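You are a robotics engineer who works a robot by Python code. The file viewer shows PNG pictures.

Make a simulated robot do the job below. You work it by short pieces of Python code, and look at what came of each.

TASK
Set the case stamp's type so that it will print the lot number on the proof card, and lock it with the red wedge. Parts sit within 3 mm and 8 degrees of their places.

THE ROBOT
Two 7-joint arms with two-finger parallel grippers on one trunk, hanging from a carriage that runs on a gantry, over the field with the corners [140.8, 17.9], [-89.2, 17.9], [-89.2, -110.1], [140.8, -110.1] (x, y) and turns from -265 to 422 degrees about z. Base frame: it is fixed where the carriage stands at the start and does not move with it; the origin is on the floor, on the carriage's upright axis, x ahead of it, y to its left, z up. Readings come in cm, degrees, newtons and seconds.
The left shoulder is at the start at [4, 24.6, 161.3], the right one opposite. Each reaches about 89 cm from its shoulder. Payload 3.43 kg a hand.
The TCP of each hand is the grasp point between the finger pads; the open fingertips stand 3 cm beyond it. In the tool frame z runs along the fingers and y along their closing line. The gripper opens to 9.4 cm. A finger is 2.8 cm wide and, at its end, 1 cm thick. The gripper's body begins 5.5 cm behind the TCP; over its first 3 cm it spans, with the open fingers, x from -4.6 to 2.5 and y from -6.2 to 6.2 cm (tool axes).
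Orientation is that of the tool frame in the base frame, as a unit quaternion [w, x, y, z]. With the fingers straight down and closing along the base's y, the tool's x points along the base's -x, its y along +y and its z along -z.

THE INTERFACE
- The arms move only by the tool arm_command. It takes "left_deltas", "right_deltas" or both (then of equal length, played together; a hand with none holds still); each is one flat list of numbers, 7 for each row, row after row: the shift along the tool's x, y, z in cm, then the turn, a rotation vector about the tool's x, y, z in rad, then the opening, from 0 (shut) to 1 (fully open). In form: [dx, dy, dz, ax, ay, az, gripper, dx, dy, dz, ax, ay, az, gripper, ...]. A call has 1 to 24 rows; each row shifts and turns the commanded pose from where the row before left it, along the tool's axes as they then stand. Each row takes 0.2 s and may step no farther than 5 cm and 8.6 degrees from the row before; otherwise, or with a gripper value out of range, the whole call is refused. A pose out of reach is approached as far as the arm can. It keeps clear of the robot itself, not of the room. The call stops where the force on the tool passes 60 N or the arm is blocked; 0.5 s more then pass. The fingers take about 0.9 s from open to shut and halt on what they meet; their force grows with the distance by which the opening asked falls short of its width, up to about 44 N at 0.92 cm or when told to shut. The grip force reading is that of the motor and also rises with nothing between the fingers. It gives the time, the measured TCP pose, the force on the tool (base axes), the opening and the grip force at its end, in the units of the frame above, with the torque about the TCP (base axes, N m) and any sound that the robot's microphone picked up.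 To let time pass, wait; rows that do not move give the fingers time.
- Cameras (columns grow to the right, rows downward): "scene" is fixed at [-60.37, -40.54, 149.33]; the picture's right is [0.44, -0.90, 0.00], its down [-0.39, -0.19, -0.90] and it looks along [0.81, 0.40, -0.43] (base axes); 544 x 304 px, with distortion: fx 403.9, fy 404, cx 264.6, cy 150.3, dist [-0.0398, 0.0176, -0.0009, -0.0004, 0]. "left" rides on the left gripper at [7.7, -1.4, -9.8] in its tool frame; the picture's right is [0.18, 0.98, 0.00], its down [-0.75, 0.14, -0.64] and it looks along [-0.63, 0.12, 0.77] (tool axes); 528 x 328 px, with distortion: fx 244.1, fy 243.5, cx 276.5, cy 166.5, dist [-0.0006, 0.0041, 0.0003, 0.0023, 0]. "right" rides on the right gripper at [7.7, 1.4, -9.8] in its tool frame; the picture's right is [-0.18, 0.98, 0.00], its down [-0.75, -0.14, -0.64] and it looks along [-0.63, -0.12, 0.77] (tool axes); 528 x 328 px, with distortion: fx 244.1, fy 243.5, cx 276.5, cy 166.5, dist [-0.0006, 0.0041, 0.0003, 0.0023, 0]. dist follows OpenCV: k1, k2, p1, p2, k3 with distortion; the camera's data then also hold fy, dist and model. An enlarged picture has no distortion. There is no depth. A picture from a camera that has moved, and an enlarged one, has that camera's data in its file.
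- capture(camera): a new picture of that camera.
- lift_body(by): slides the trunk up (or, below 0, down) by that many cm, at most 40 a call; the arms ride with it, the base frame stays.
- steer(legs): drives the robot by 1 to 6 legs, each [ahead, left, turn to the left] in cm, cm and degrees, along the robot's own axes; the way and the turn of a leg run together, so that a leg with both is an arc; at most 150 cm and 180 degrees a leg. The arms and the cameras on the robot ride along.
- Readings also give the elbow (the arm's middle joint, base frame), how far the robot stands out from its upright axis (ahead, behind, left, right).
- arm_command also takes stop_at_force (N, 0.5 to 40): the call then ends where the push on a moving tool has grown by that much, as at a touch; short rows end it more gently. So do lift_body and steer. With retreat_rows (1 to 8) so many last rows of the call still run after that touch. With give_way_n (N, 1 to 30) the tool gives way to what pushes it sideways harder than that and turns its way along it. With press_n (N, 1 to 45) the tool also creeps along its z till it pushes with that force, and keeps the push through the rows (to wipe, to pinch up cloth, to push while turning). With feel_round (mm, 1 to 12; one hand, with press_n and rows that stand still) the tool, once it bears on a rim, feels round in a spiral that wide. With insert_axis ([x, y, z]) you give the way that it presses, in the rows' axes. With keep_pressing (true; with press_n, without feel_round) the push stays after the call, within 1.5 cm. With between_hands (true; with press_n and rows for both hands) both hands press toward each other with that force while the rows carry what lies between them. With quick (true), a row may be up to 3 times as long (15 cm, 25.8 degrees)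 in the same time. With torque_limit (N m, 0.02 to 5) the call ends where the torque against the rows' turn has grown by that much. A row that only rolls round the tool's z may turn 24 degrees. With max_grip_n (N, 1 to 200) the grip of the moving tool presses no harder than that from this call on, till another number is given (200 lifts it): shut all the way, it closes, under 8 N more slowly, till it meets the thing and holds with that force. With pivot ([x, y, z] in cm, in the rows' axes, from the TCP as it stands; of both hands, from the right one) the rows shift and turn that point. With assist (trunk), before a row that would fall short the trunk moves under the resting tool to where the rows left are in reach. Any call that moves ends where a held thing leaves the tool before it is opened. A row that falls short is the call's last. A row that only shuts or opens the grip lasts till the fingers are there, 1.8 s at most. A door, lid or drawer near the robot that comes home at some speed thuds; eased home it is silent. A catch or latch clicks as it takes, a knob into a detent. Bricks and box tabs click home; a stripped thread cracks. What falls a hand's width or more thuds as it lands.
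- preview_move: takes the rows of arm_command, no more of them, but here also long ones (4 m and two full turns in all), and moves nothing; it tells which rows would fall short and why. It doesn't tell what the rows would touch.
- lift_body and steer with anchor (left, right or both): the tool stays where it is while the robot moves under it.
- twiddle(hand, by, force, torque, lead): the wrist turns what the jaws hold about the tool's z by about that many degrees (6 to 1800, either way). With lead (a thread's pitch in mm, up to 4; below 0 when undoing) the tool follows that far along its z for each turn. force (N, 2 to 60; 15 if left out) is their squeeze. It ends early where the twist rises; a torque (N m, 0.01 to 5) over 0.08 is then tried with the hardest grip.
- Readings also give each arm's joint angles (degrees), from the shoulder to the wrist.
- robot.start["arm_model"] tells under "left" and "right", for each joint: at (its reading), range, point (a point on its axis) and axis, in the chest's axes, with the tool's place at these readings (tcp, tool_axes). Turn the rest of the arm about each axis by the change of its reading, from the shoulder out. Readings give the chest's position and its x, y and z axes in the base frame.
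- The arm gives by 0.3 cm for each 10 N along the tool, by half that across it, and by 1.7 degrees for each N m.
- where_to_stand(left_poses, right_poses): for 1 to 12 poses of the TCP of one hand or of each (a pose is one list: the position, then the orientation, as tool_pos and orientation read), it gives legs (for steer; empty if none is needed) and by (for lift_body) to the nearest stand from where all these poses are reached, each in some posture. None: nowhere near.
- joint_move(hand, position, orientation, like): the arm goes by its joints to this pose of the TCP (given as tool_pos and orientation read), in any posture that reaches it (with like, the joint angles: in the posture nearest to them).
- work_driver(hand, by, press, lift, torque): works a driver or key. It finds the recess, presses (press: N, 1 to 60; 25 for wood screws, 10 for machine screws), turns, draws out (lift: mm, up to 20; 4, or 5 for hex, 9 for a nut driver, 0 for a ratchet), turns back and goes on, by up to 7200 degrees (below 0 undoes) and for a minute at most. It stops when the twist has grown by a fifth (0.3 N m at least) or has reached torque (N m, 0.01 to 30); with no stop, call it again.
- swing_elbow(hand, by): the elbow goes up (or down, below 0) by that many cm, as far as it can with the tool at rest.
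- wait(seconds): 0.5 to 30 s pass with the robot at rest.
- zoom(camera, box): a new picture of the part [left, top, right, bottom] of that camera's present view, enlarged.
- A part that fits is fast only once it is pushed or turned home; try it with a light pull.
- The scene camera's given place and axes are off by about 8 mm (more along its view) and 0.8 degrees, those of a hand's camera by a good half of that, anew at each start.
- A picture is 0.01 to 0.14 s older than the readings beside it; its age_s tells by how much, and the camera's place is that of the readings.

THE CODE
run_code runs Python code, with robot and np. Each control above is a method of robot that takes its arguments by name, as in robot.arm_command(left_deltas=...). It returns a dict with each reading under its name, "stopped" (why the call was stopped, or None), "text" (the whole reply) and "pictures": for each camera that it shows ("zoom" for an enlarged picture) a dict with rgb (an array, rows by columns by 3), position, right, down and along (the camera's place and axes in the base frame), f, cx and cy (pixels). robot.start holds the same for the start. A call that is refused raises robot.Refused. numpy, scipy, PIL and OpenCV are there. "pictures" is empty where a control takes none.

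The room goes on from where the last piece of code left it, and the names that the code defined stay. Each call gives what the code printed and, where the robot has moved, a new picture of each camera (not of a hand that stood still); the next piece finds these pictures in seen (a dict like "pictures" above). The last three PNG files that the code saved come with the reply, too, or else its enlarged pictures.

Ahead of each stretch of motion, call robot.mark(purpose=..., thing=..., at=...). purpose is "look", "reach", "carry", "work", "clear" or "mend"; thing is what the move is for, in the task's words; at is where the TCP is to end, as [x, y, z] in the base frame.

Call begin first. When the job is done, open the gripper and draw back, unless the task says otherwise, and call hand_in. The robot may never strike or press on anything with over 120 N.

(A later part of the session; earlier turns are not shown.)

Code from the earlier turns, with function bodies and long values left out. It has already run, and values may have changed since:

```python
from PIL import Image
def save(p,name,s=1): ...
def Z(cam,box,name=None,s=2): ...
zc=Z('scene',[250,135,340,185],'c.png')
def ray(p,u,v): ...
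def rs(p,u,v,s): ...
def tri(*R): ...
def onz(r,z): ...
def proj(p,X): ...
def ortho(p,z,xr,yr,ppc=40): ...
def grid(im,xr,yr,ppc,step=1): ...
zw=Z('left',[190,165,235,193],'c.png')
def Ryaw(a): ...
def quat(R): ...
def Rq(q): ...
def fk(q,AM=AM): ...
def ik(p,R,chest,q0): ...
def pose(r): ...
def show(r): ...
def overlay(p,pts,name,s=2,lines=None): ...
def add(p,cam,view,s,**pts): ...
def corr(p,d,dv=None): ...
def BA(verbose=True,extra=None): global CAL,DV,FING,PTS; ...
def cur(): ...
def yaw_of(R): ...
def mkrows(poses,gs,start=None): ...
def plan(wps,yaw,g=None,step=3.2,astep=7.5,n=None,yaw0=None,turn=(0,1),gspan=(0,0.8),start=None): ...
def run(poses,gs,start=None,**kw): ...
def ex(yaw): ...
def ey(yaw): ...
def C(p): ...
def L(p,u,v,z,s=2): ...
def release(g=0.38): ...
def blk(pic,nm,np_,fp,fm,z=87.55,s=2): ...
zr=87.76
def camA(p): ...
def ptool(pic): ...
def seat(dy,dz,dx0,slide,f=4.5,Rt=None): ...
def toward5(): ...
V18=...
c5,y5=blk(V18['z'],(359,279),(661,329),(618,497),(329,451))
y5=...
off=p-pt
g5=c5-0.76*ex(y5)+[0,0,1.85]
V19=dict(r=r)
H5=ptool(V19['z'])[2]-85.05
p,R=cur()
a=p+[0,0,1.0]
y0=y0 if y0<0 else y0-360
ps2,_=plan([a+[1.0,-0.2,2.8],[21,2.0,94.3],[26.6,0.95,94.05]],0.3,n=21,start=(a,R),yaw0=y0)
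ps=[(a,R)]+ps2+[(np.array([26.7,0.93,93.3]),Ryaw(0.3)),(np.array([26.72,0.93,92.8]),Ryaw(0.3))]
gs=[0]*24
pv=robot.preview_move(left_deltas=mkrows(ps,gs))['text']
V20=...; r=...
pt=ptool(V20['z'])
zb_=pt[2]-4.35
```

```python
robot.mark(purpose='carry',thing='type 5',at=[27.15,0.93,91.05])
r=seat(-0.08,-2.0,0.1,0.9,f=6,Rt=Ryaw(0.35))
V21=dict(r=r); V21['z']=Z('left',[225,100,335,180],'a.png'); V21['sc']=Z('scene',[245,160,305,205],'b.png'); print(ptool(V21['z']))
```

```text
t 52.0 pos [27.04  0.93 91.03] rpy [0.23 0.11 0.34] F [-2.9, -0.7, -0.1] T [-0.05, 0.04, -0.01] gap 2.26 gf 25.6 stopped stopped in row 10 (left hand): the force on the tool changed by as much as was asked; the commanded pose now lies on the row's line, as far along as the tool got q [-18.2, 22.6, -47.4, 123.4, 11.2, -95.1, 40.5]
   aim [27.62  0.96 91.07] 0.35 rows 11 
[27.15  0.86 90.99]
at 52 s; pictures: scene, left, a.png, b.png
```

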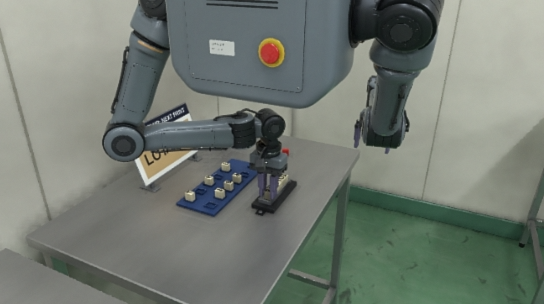

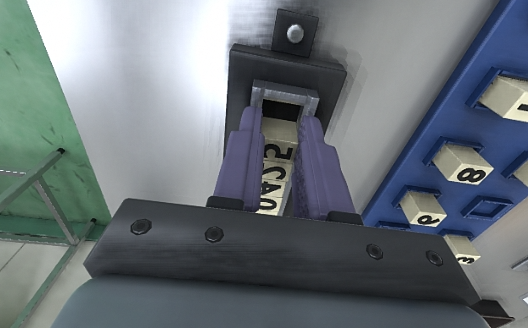

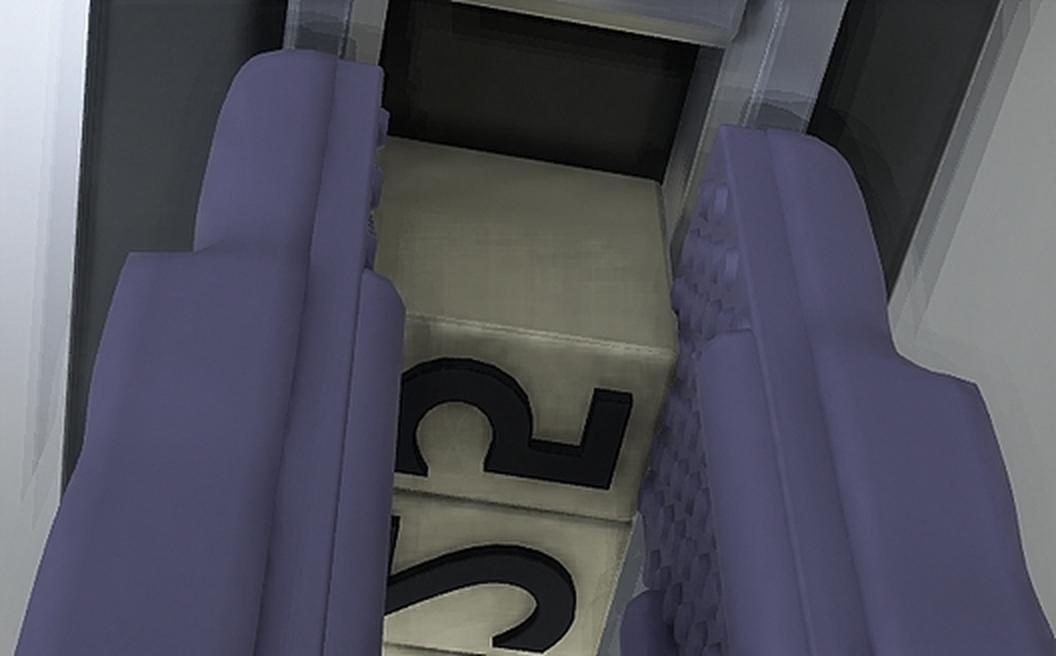

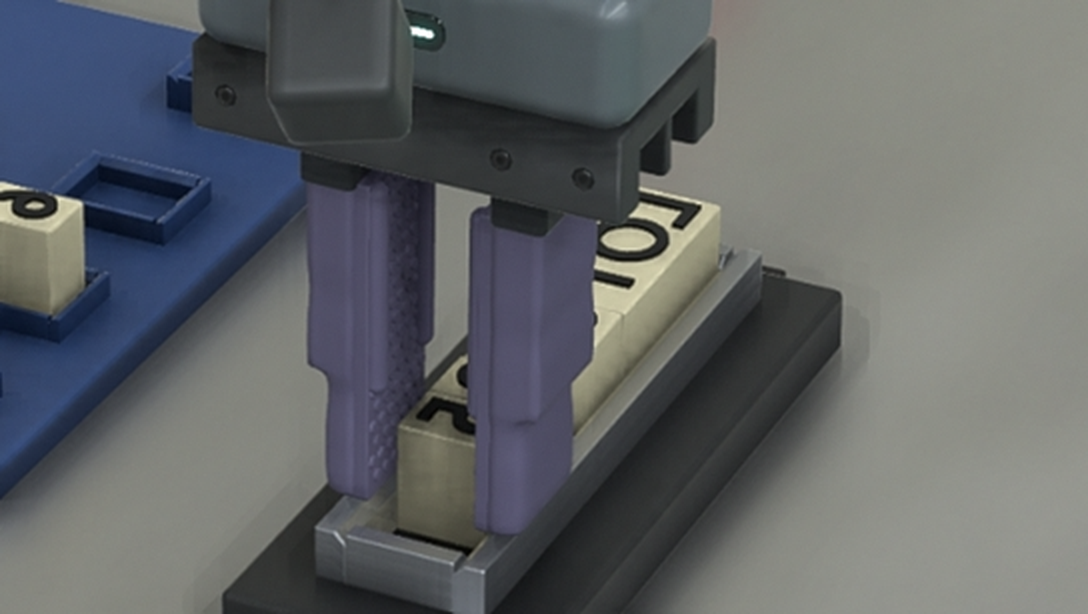

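```python
robot.mark(purpose='clear',thing='type 5',at=[27.1,0.9,93.2])
r=release(0.38)
V22=dict(r=r); V22['z']=Z('left',[225,75,335,160],'c.png')
cw=np.array([59.22,9.33,87.25]); yw=19; gw=cw-0.85*ex(yw)+[0,0,2.2]
p,R=cur()
ps,gs=plan([p+[0,0,2.1],p+[3,0.8,3.2],gw+[-4,-1.1,4.6],gw+[0,0,3.3]],yw,g=0.42,turn=(0.2,0.9),step=3.6)
print(np.array([list(q)+[yaw_of(Rr)] for q,Rr in ps]))
pv=robot.preview_move(left_deltas=mkrows(ps,gs))['text']; print(pv)
if 'every row' in pv:
    robot.mark(purpose='reach',thing='red wedge',at=gw.round(2).tolist())
    r=run(ps,gs)
    V23=dict(r=r); V23['z']=Z('left',[232,85,320,140],'a.png'); V23['sc']=Z('scene',[245,160,305,205],'b.png')
```

```text
t 52.9 pos [27.22  0.98 90.99] rpy [0.23 0.11 0.34] F [0.0, 0.1, -0.6] T [0.0, 0.0, -0.01] gap 3.59 gf 0.1 stopped None q [-18.3, 22.5, -47.2, 123.2, 11.2, -94.9, 40.2]
   aim [27.04  0.93 91.03] 0.34 rows 1 
[[27.22  0.98 92.69  0.34]
 [28.19  1.24 93.81  0.34]
 [30.96  1.97 94.19  1.16]
 [33.74  2.69 94.19  3.21]
 [36.83  3.47 94.18  5.26]
 [40.11  4.3  94.17  7.31]
 [43.46  5.14 94.16  9.36]
 [46.75  5.97 94.14 11.41]
 [49.86  6.76 94.11 13.46]
 [52.68  7.49 94.07 15.51]
 [55.1   8.14 93.98 17.56]
 [57.03  8.67 93.33 19.  ]
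 [58.42  9.05 92.75 19.  ]]
every row is in reach
t 56.3 pos [58.47  8.97 92.73] rpy [-0.13 -0.09 18.89] F [-0.3, -0.2, 0.5] T [-0.01, 0.05, 0.01] gap 3.91 gf 0.1 stopped None q [14.6, -1.4, -13.6, 84.2, 14.1, -98.8, 18.4]
   aim [58.42  9.05 92.75] 19.0 rows 13
at 56 s; pictures: scene, left, c.png, a.png, b.png
```

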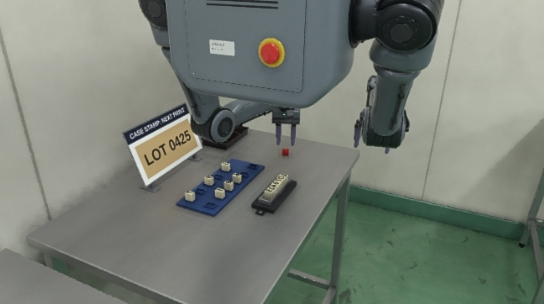

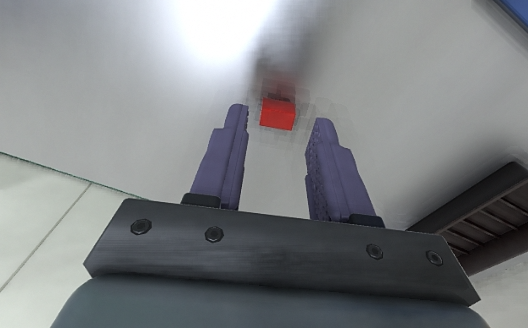

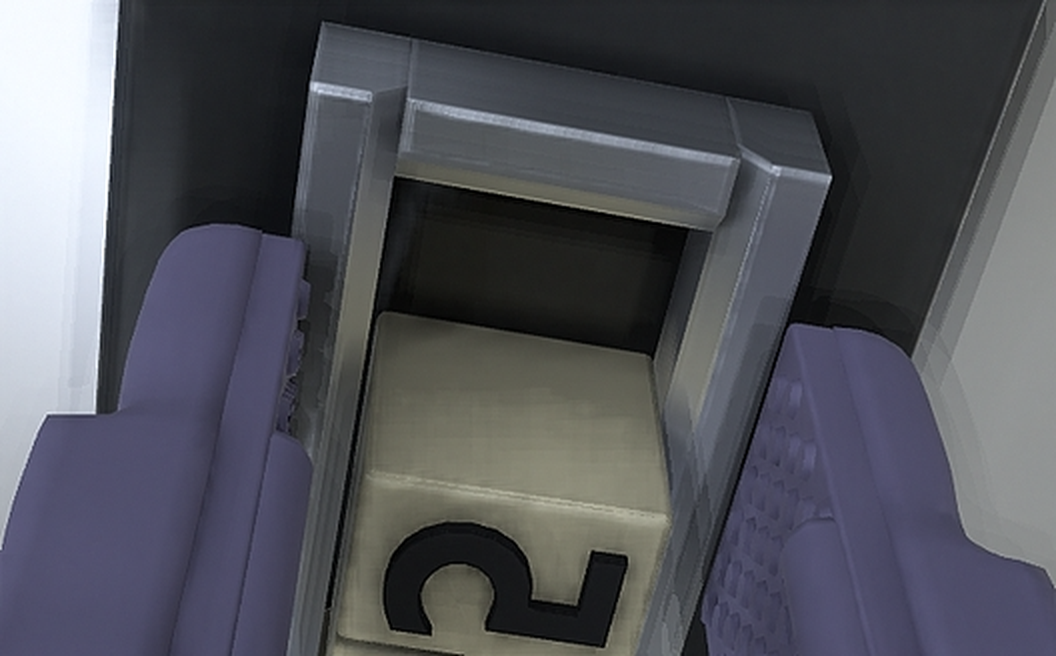

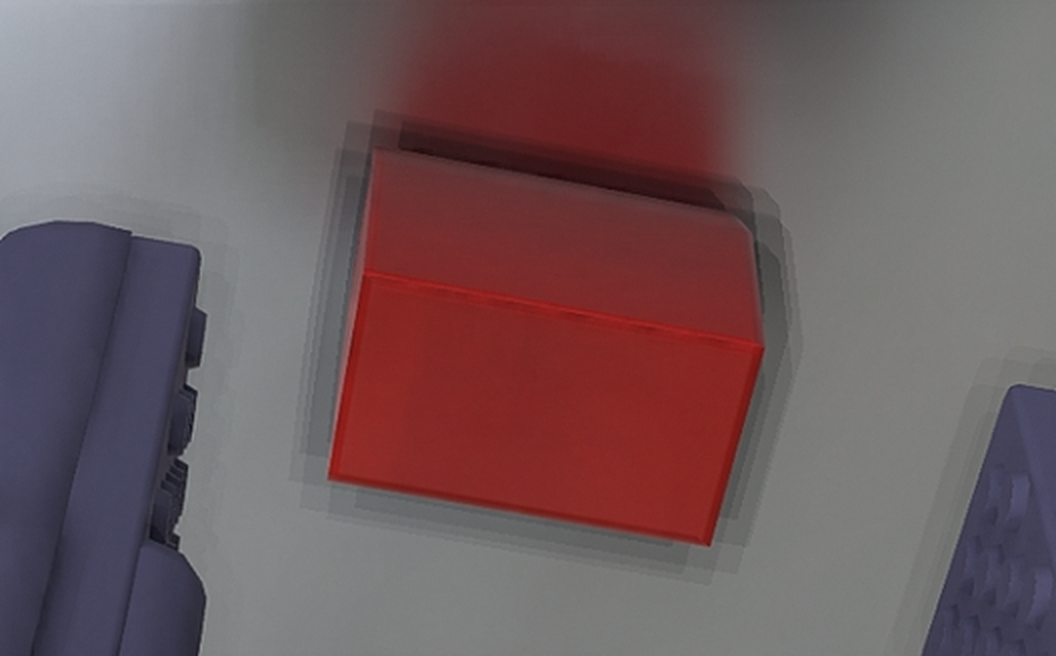

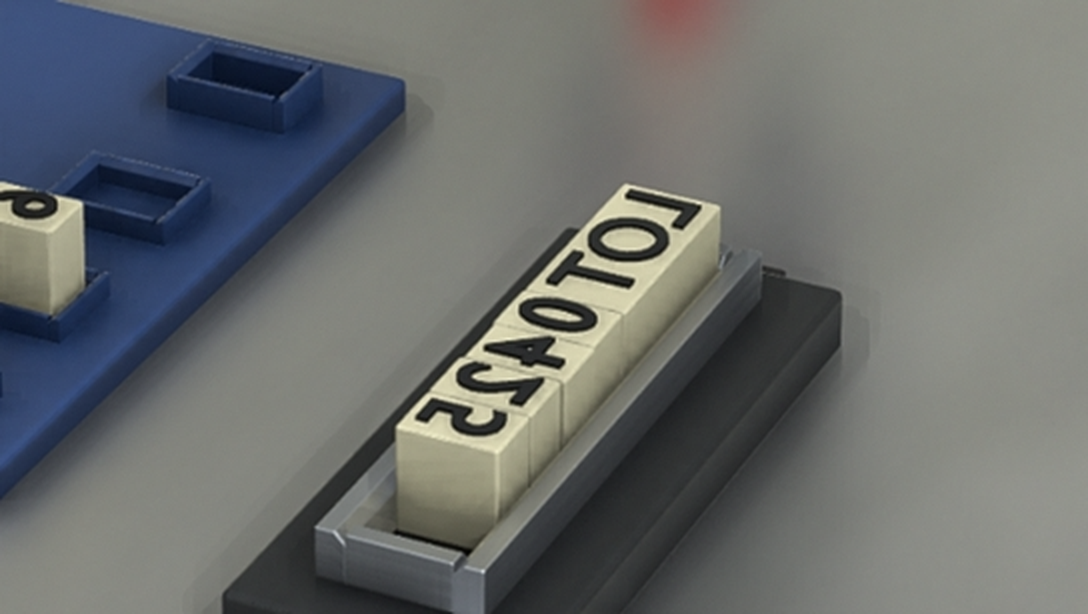

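```python
zs2=Z('scene',[272,143,300,160],'a.png')
qs=corr(zc,CAL['scene'])
for n,a,b,c in [('fp',(391,166),(711,547),(657,453)),('fm',(471,169),(328,480),(421,476)),('nm',(470,187),(365,272),(377,374)),('np',(386,184),(764,348),(615,349))]:
    print(n,*tri(rs(qs,*a,2),rs(C(V23['z']),*b,2),rs(C(zw),*c,2)), tri(rs(qs,*a,2),rs(C(V23['z']),*b,2))[0])
for z in (87.2,87.35,87.5): blk(V23['z'],(365,272),(764,348),(711,547),(328,480),z)
print(ptool(V23['z']))
print('gap: wall',[L(V22['z'],*a,87.51) for a in [(395,175),(713,233)]],'5 bottom',[L(V22['z'],*a,86.65) for a in [(378,311),(655,356)]],'5 top',[L(V22['z'],*a,89.15) for a in [(367,474),(670,518)]])
```

```text
fp [59.43 10.68 87.19] [0.02308567667391648, 0.048017450627454335, 0.04517861097915728] [59.35 10.63 87.24]
fm [60.15  8.38 87.23] [0.03507108284003623, 0.0731747804552922, 0.060997534791751594] [60.06  8.32 87.33]
nm [58.8   7.92 87.29] [0.09323464750847314, 0.07877835179868192, 0.10817781619248588] [58.67  7.82 87.43]
np [58.05 10.23 87.25] [0.03855295782337438, 0.06455517827788948, 0.05682243953523557] [57.98 10.16 87.33]
[[58.78  7.88 87.2 ]
 [58.04 10.18 87.2 ]
 [59.38 10.64 87.2 ]
 [60.14  8.32 87.2 ]] centre [59.08  9.25 87.2 ] yaw 17.99 size 2.4309489271114058 1.4222033119230495
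[[58.71  7.85 87.35]
 [57.97 10.13 87.35]
 [59.3  10.58 87.35]
 [60.05  8.29 87.35]] centre [59.01  9.21 87.35] yaw 17.99 size 2.4077400214214433 1.4086251646529657
[[58.64  7.82 87.5 ]
 [57.91 10.08 87.5 ]
 [59.22 10.53 87.5 ]
 [59.97  8.26 87.5 ]] centre [58.94  9.17 87.5 ] yaw 17.99 size 2.3845311157314786 1.3950470173828753
[58.41  8.96 92.87]
gap: wall [array([25.41, -0.25, 87.51]), array([25.42,  2.25, 87.51])] 5 bottom [array([27.03, -0.18, 86.65]), array([27.01,  2.23, 86.65])] 5 top [array([27.04, -0.14, 89.15]), array([27.  ,  2.18, 89.15])]
at 56 s; pictures: a.png
```

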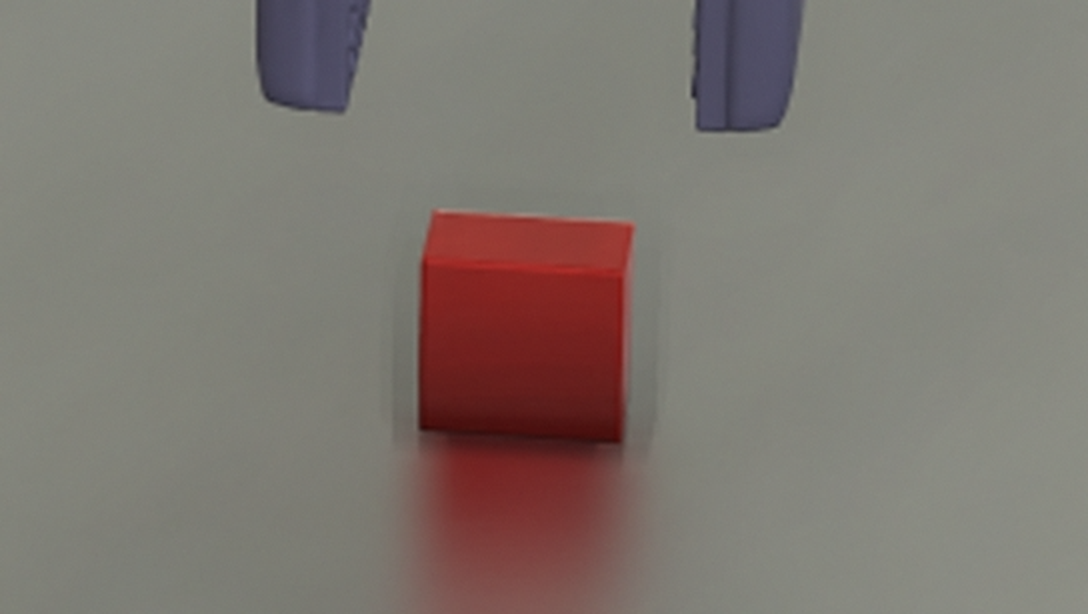

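```python
cw=np.array([59.01,9.21,87.35]); yw=18.0
pt=ptool(V23['z']); p,R=cur(); off=p-pt
gw=cw-0.83*ex(yw); gw[2]=89.42; print(gw)
robot.mark(purpose='reach',thing='red wedge',at=gw.round(2).tolist())
ps,gs=plan([gw+off],yw,g=0.38,step=1.5)
ps+= [ps[-1]]; gs+=[0.0]
r=run(ps,gs,max_grip_n=35)
V24=dict(r=r); V24['z']=Z('left',[225,100,335,180],'a.png'); V24['sc']=Z('scene',[272,143,300,160],'b.png'); HW=ptool(V24['z'])[2]-85.05; print(HW,ptool(V24['z']))
```

```text
[58.22  8.95 89.42]
t 58.4 pos [58.22  8.97 89.49] rpy [-0.1   0.13 17.95] F [0.3, -0.2, 0.2] T [0.02, 0.01, 0.02] gap 2.27 gf 33.0 stopped None q [14.1, -2.5, -12.5, 79.1, 13.3, -93.5, 17.3]
   aim [58.28  8.97 89.28] 18.0 rows 4 
4.220445345343549 [58.26  8.77 89.27]
at 58 s; pictures: scene, left, a.png, b.png
```

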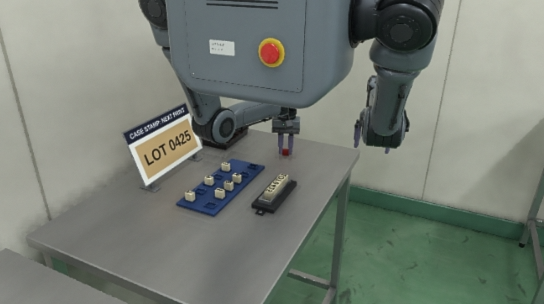

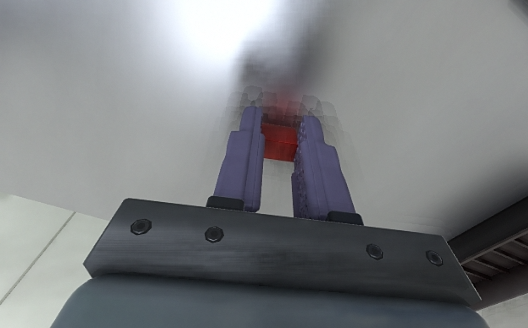

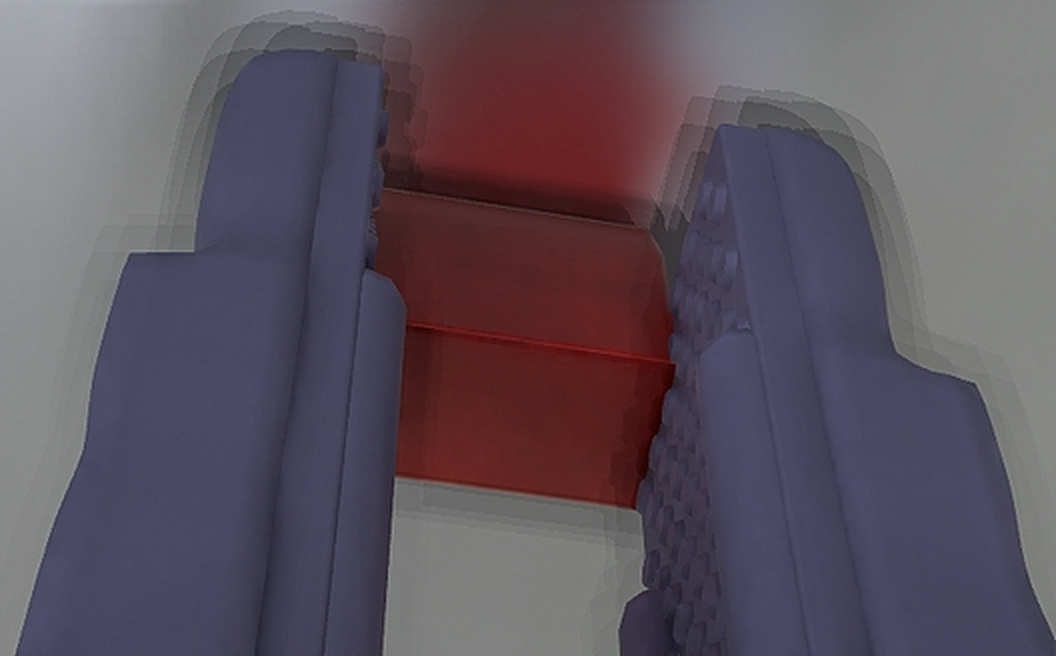

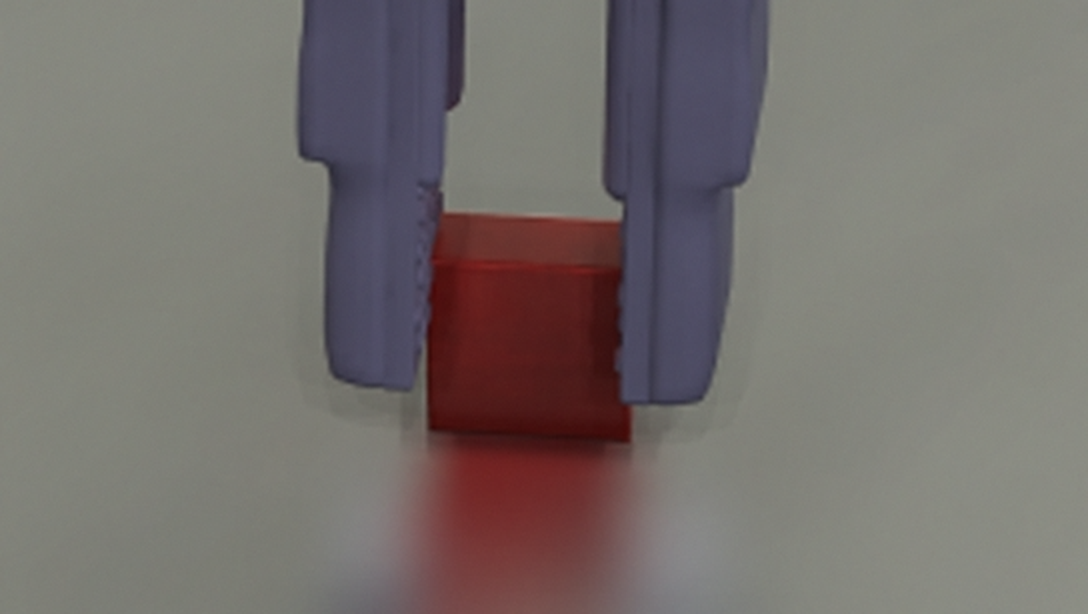

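```python
p,R=cur()
ps,gs=plan([p+[-0.4,-0.1,3.2],p+[-5,-1.2,5.6],[28.5,1.5,95.0],[25.4,0.97,94.3],[25.1,0.95,93.05]],0.35,step=3.5,turn=(0.15,0.8))
print(np.array([list(q)+[yaw_of(Rr)] for q,Rr in ps]))
pv=robot.preview_move(left_deltas=mkrows(ps,gs))['text']; print(pv)
if 'every row' in pv:
    robot.mark(purpose='carry',thing='red wedge',at=[25.35,0.95,91.0])
    r=run(ps,gs)
    V25=dict(r=r); V25['z']=Z('left',[225,85,345,165],'a.png'); V25['sc']=Z('scene',[250,175,290,205],'b.png')
```

```text
[[58.13  8.95 91.12 17.95]
 [57.79  8.86 92.76 17.95]
 [56.19  8.48 94.21 16.59]
 [53.39  7.81 95.09 14.79]
 [50.7   7.13 95.09 12.98]
 [47.75  6.35 95.09 11.18]
 [44.63  5.5  95.08  9.37]
 [41.42  4.63 95.08  7.57]
 [38.22  3.77 95.06  5.76]
 [35.13  2.98 95.05  3.96]
 [32.24  2.29 95.03  2.15]
 [29.63  1.73 95.01  0.35]
 [27.21  1.26 94.89  0.35]
 [25.46  0.98 94.35  0.35]
 [25.1   0.95 93.05  0.35]]
every row is in reach
t 61.8 pos [25.09  0.9  92.64] rpy [-0.   -0.11  0.46] F [-0.2, -0.2, -0.2] T [-0.05, 0.0, -0.03] gap 2.27 gf 32.3 stopped None q [-18.3, 26.1, -50.9, 127.9, 9.4, -96.4, 46.5]
   aim [25.1   0.95 93.05] 0.35 rows 15
at 62 s; pictures: scene, left, a.png, b.png
```

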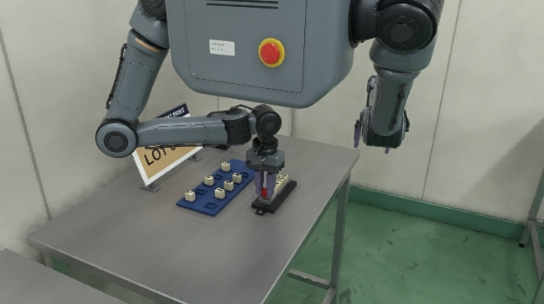

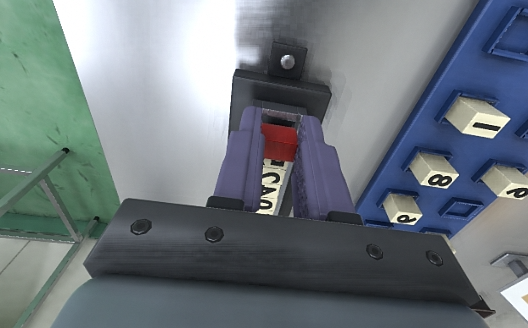

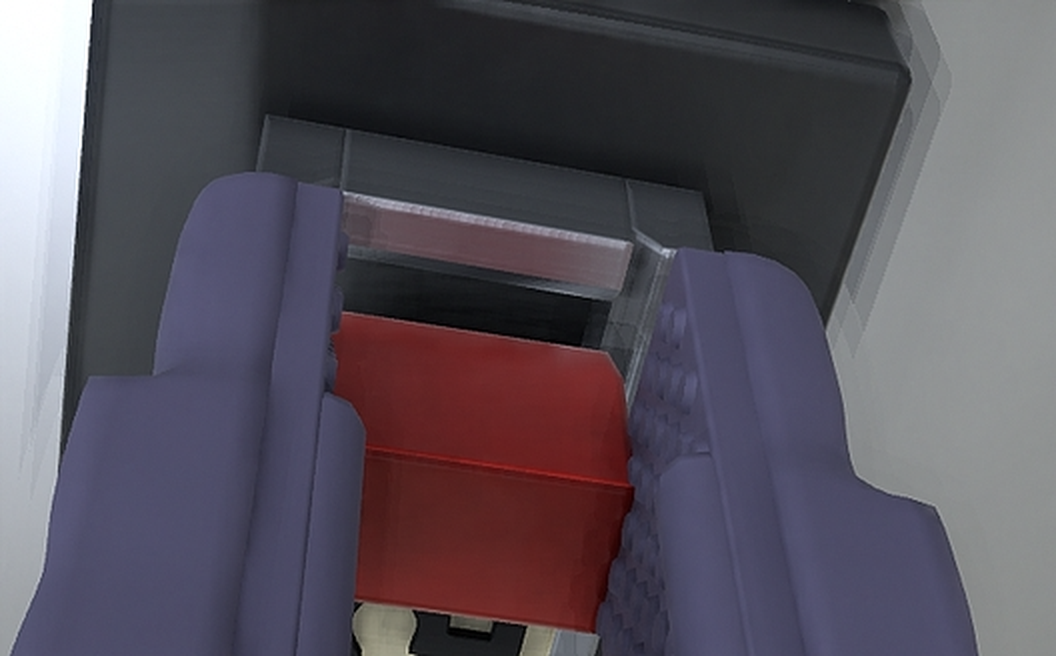

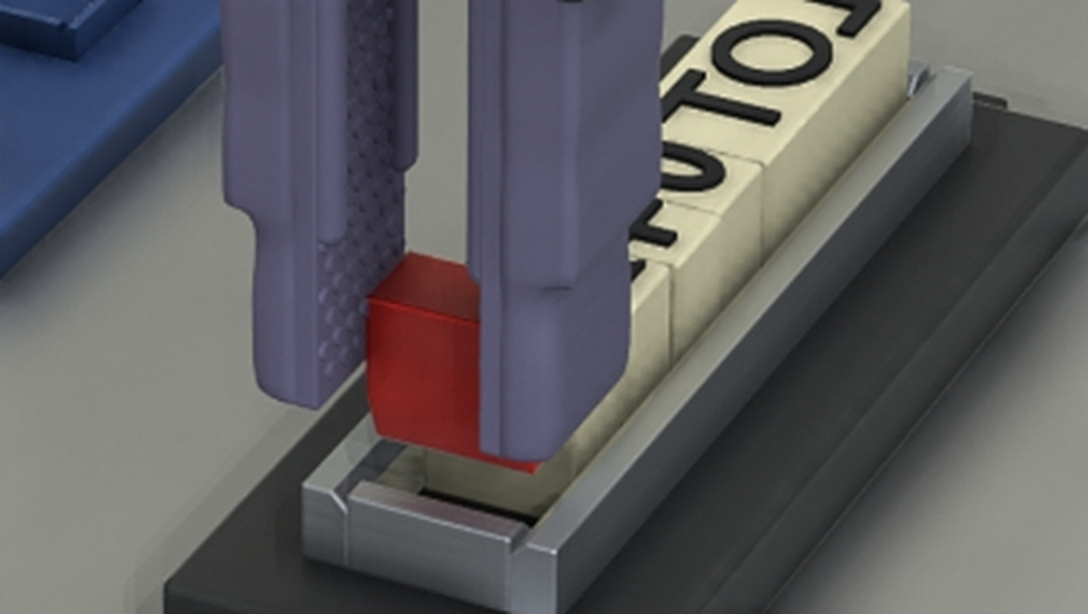

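```python
pt=ptool(V25['z']); print(pt)
print('wall bottom outer',[L(V25['z'],*a,86.65) for a in [(266,115),(702,192)]],'wall top outer',[L(V25['z'],*a,87.76) for a in [(346,194),(632,243)]],'inner',[L(V25['z'],*a,87.51) for a in [(350,258),(606,301)]])
print('V22 ref bottom',[L(V22['z'],*a,86.65) for a in [(322,21),(813,112)]],[L(V22['z'],*a,87.76) for a in [(410,101),(739,160)]],ptool(V22['z']))
zt=pt[2]-4.3+2.3
print('wedge top',[L(V25['z'],*a,zt) for a in [(368,449),(634,488),(596,632),(358,600)]],'bottom',[L(V25['z'],*a,zt-2.3) for a in [(341,311),(607,352)]])
qs=corr(V25['sc'],CAL['scene'])
print('tri wedge np',tri(rs(qs,368,298,2),rs(C(V25['z']),634,488,2)),'fp',tri(rs(qs,409,252,2),rs(C(V25['z']),596,634,2)),'bot',tri(rs(qs,376,432,2),rs(C(V25['z']),607,352,2)),'Ep',tri(rs(qs,350,501,2),rs(C(V25['z']),632,243,2)))
```

```text
[25.13  0.84 92.74]
wall bottom outer [array([24.79, -1.01, 86.65]), array([24.76,  2.84, 86.65])] wall top outer [array([24.82, -0.26, 87.76]), array([24.8 ,  2.15, 87.76])] inner [array([25.53, -0.13, 87.51]), array([25.51,  2.11, 87.51])]
V22 ref bottom [array([24.68, -0.96, 86.65]), array([24.67,  2.94, 86.65])] [array([24.72, -0.23, 87.76]), array([24.71,  2.23, 87.76])] [27.25  0.96 91.  ]
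wedge top [array([25.26,  0.11, 90.74]), array([25.23,  2.07, 90.74]), array([26.6 ,  2.12, 90.74]), array([26.65,  0.25, 90.74])] bottom [array([25.52, -0.16, 88.44]), array([25.47,  2.06, 88.44])]
tri wedge np (array([25.17,  2.08, 90.8 ]), [0.030430723757297284, 0.03043072375730469]) fp (array([26.57,  2.14, 90.76]), [0.036406814378723416, 0.03640681437873927]) bot (array([25.4 ,  2.07, 88.52]), [0.038790825867861346, 0.03879082586786287]) Ep (array([24.81,  2.19, 87.7 ]), [0.03586472430842934, 0.03586472430843676])
at 62 s; pictures: none, as the robot has not moved
```

```python
p,R=cur()
robot.mark(purpose='work',thing='red wedge',at=[25.5,0.9,90.9])
D=[[0.25,0.02,-0.15],[0.37,0.02,-0.5],[0.38,0.02,-0.9],[0.38,0.02,-1.3],[0.38,0.02,-1.6],[0.38,0.02,-1.8],[0.38,0.02,-2.0],[0.38,0.02,-2.2],[0.38,0.02,-2.4]]
r=run([(p+np.array(d),R) for d in D],[0]*len(D),stop_at_force=10); print(r['text'])
V26=dict(r=r); V26['z']=Z('left',[225,85,345,175],'a.png'); V26['sc']=Z('scene',[250,175,290,205],'b.png'); print(ptool(V26['z']))
```

```text
t 64.2 pos [25.4   0.91 90.95] rpy [0.46 0.11 0.46] F [-2.1, 1.1, 0.5] T [0.07, -0.06, 0.01] gap 2.27 gf 32.9 stopped stopped in row 9 (left hand): the force on the tool changed by as much as was asked; the commanded pose now lies on the row's line, as far along as the tool got q [-18.5, 25.0, -50.0, 124.6, 9.6, -94.3, 45.1]
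   aim [25.47  0.92 90.24] 0.46 rows 9 
t: 64.2
left_tool_pos: [25.4, 0.91, 90.95]
left_orientation: [-0.001, -0.004, 1.0, 0.004]
left_force: [-2.1, 1.1, 0.5]
left_wrist_torque: [0.07, -0.06, 0.01]
left_finger_gap: 2.27
left_finger_force: 32.9
left_joint angles: [-18.5, 25.0, -50.0, 124.6, 9.6, -94.3, 45.1]
left_elbow: [3.32, 29.4, 110.8]
right_tool_pos: [65.51, -19.76, 93.63]
right_orientation: [0.0, 0.0, 1.0, 0.0]
right_force: [-0.4, -0.2, -0.7]
right_wrist_torque: [0.0, 0.01, 0.0]
right_finger_gap: 9.42
right_finger_force: 0.1
right_joint angles: [28.4, -6.1, -11.2, 65.0, -0.2, -94.0, 12.9]
right_elbow: [30.05, -27.9, 113.08]
left joints allow a turn about the tool's z of: [260.0, -160.0]
trunk travel left (down, up): [-56.7, 21.4]
robot x, y, heading: [7.49, -7.1, -0.2]
stands out: [62.6, 11.6, 44.6, 30.9]
chest position: [7.44, -7.49, 141.36]
chest axes: [[1.0, 0.001, -0.0004], [-0.001, 1.0, 0.0001], [0.0004, -0.0001, 1.0]]
heard: snap
stopped in row 9 (left hand): the force on the tool changed by as much as was asked; the commanded pose now lies on the row's line, as far along as the tool got
[25.28  0.87 90.89]
at 64 s; pictures: scene, left, a.png, b.png
```

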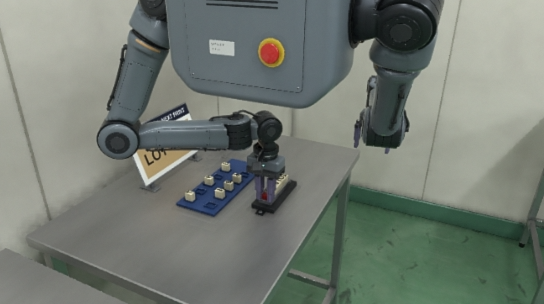

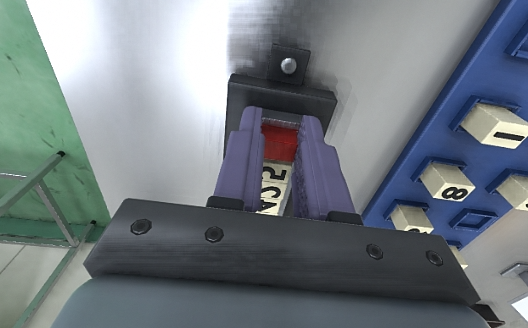

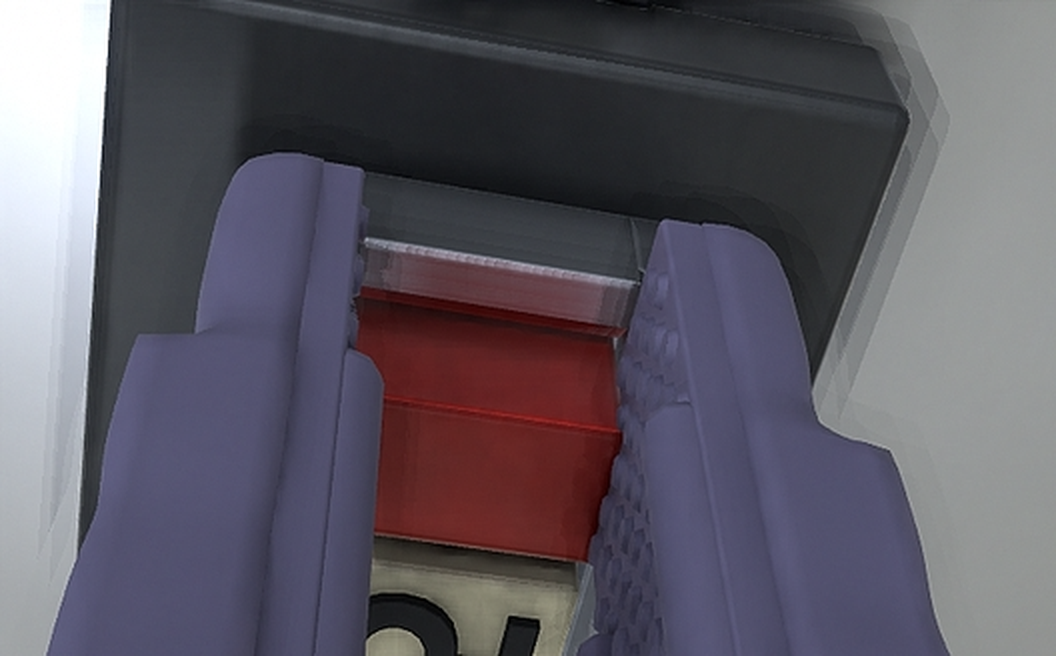

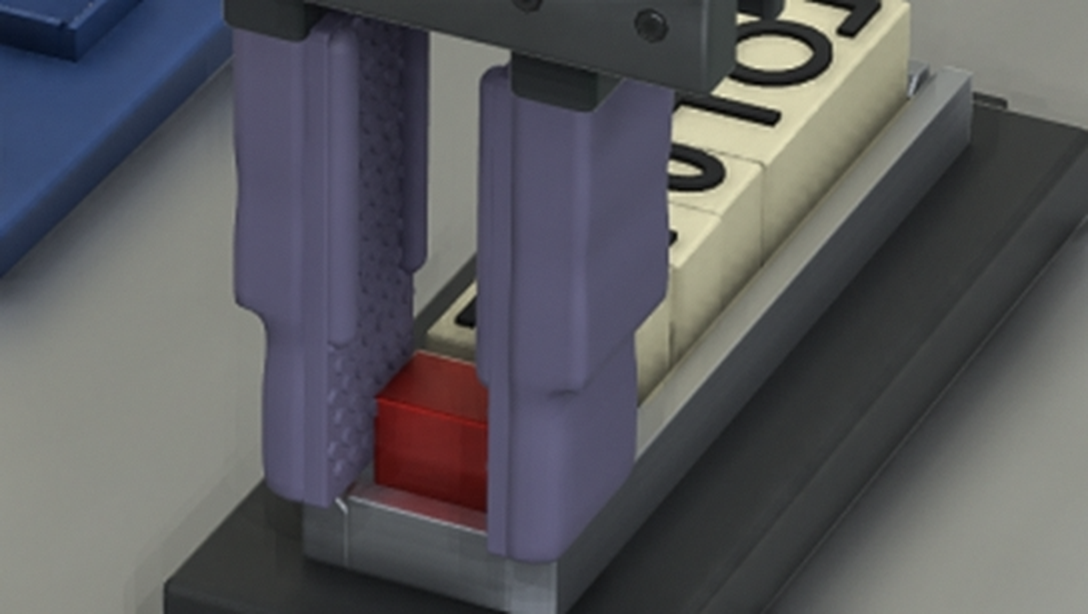

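```python
p,R=cur()
robot.mark(purpose='work',thing='red wedge',at=(p+[0,0,0.1]).round(2).tolist())
r=run([(p+[0,0,0.07],R),(p+[0,0,0.14],R),(p+[0,0,0.14],R),(p+[0,0,0.14],R),(p+[0,0,0.14],R)],[0]*5); print([l for l in r['text'].split('\n') if 'force' in l or 'heard' in l])
V27=dict(r=r); V27['sc']=Z('scene',[250,175,290,205],'b.png')
```

```text
t 65.2 pos [25.4   0.91 90.95] rpy [0.46 0.11 0.46] F [-2.9, -0.1, -4.0] T [0.05, -0.01, 0.01] gap 2.27 gf 33.4 stopped None q [-18.6, 25.0, -49.9, 124.6, 9.6, -94.3, 44.9]
   aim [25.4   0.91 91.09] 0.46 rows 5 
['left_force: [-2.9, -0.1, -4.0]', 'left_mean force: [-3.22, -0.34, -3.87]', 'left_finger_force: 33.4', 'right_force: [0.0, -0.1, 0.7]', 'right_mean force: [-0.06, -0.65, 0.19]', 'right_finger_force: 0.2']
at 65 s; pictures: scene, b.png
```

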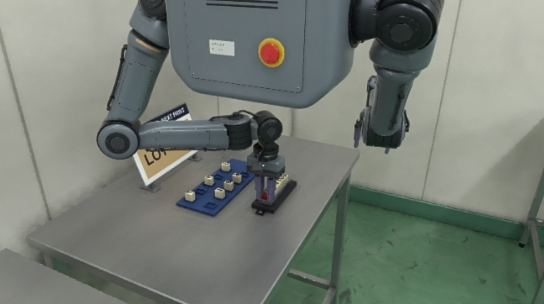

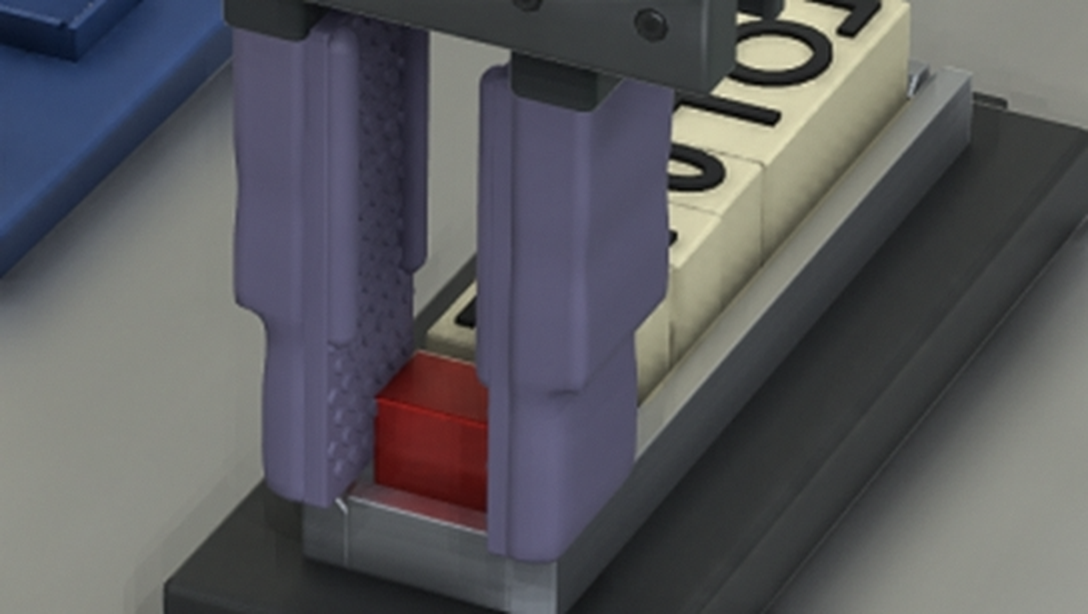

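```python
p,R=cur()
ps,gs=plan([p+[0,0,3],p+[0,0,10.5]],yaw_of(R),g=1.0,step=3.0)
gs=list(np.linspace(0.45,1,len(ps)))
pv=robot.preview_move(left_deltas=mkrows(ps,gs))['text']; print(pv)
if 'every row' in pv:
    robot.mark(purpose='clear',thing='red wedge',at=(p+[0,0,10.5]).round(2).tolist())
    r=run([(p+[0,0,-0.1],R)],[0.4])
    r=run(ps,gs); print([l for l in r['text'].split('\n') if 'heard' in l])
    zA=Z('left',[205,15,335,150]); zB=Z('scene',[240,160,310,220],'b.png')
    im=ortho(C(zA),89.2,(23,41),(-3,5),55)
    Image.fromarray(np.vstack([im,im[:,::-1]])).save('a.png')
    Z('scene',[110,95,330,240],'c.png')
```

```text
every row is in reach
t 67.0 pos [25.39  0.98 91.02] rpy [ 0.11 -0.    0.46] F [0.3, -0.9, 0.1] T [0.0, 0.0, -0.01] gap 3.77 gf 0.0 stopped None q [-19.0, 25.1, -49.6, 124.8, 9.8, -93.6, 44.7]
   aim [25.4   0.91 90.85] 0.46 rows 1 
t 68.3 pos [ 25.51   0.85 101.53] rpy [ 0.23 -0.12  0.57] F [0.5, 0.1, 0.0] T [-0.01, 0.01, 0.02] gap 9.42 gf 0.0 stopped None q [-14.4, 24.8, -51.9, 139.8, 8.1, -111.7, 48.8]
   aim [ 25.4    0.91 101.45] 0.46 rows 5 
[]
at 68 s; pictures: scene, left, b.png, a.png, c.png
```

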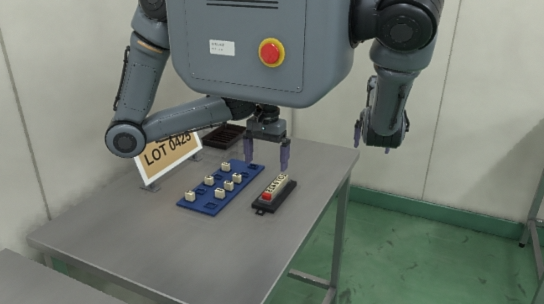

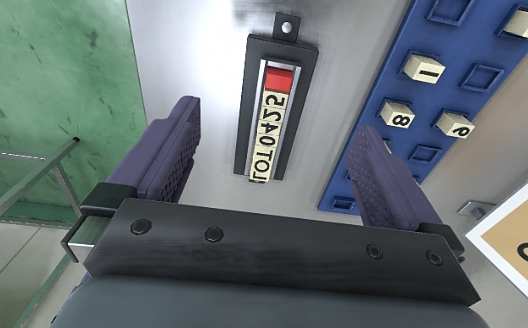

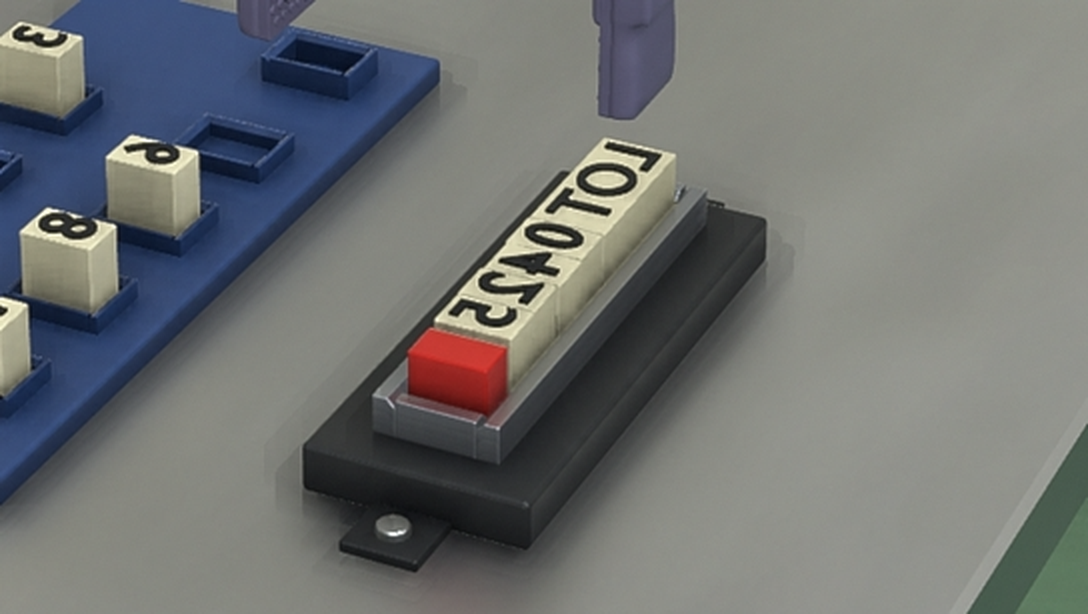

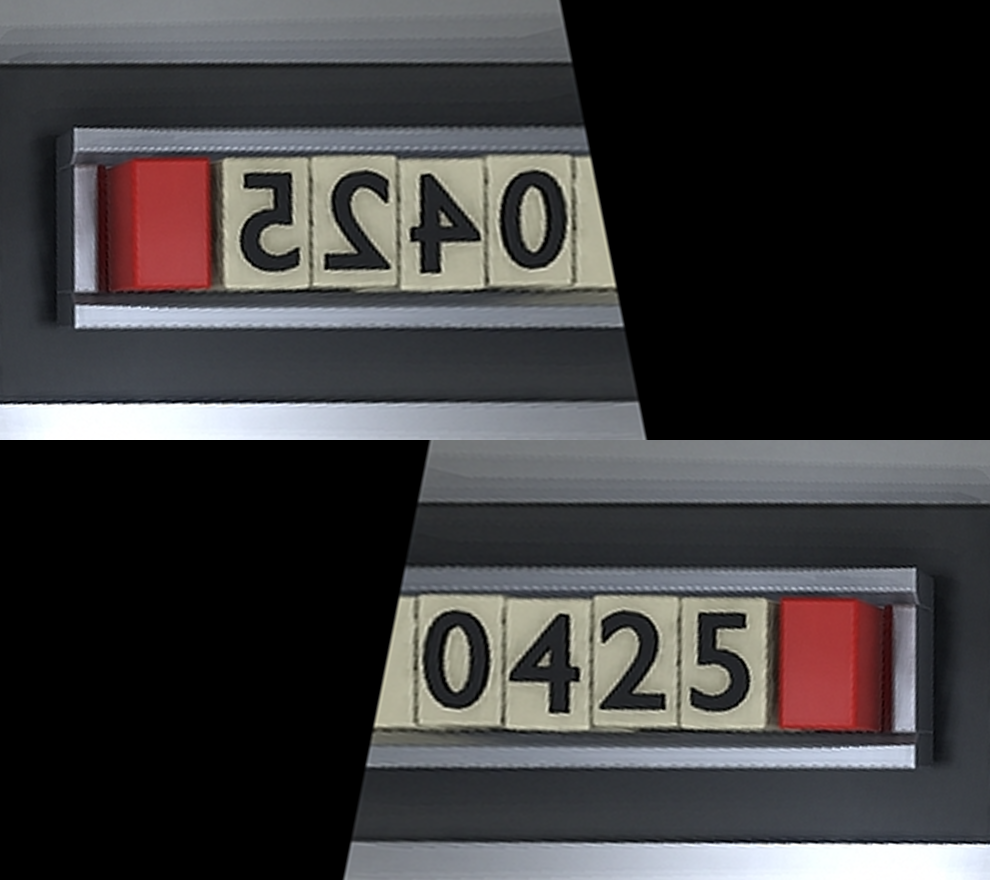

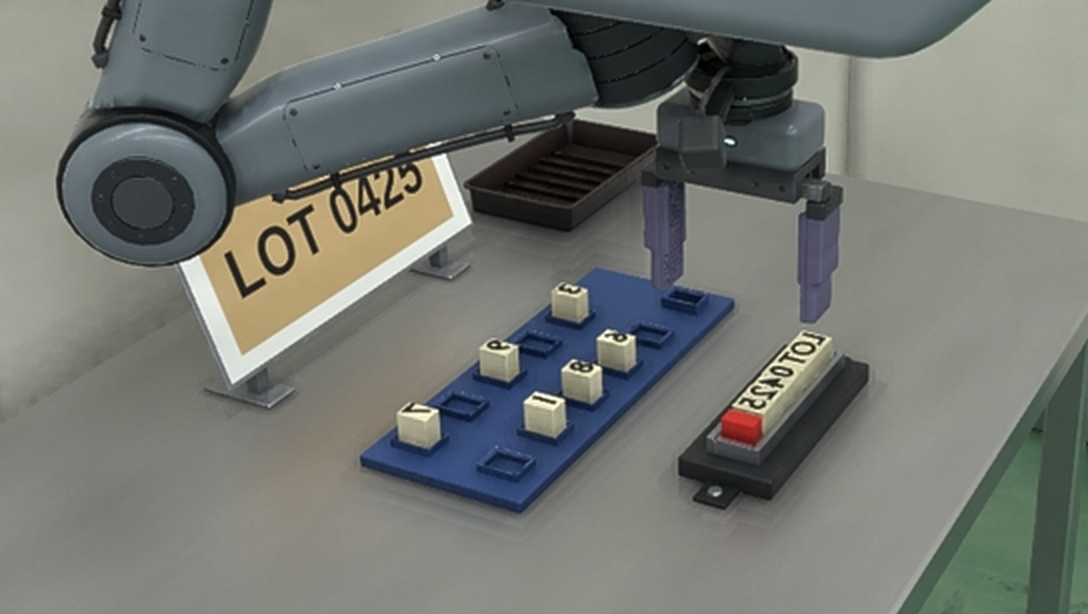

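Request:
hand_in()

```text
Handed in.
```

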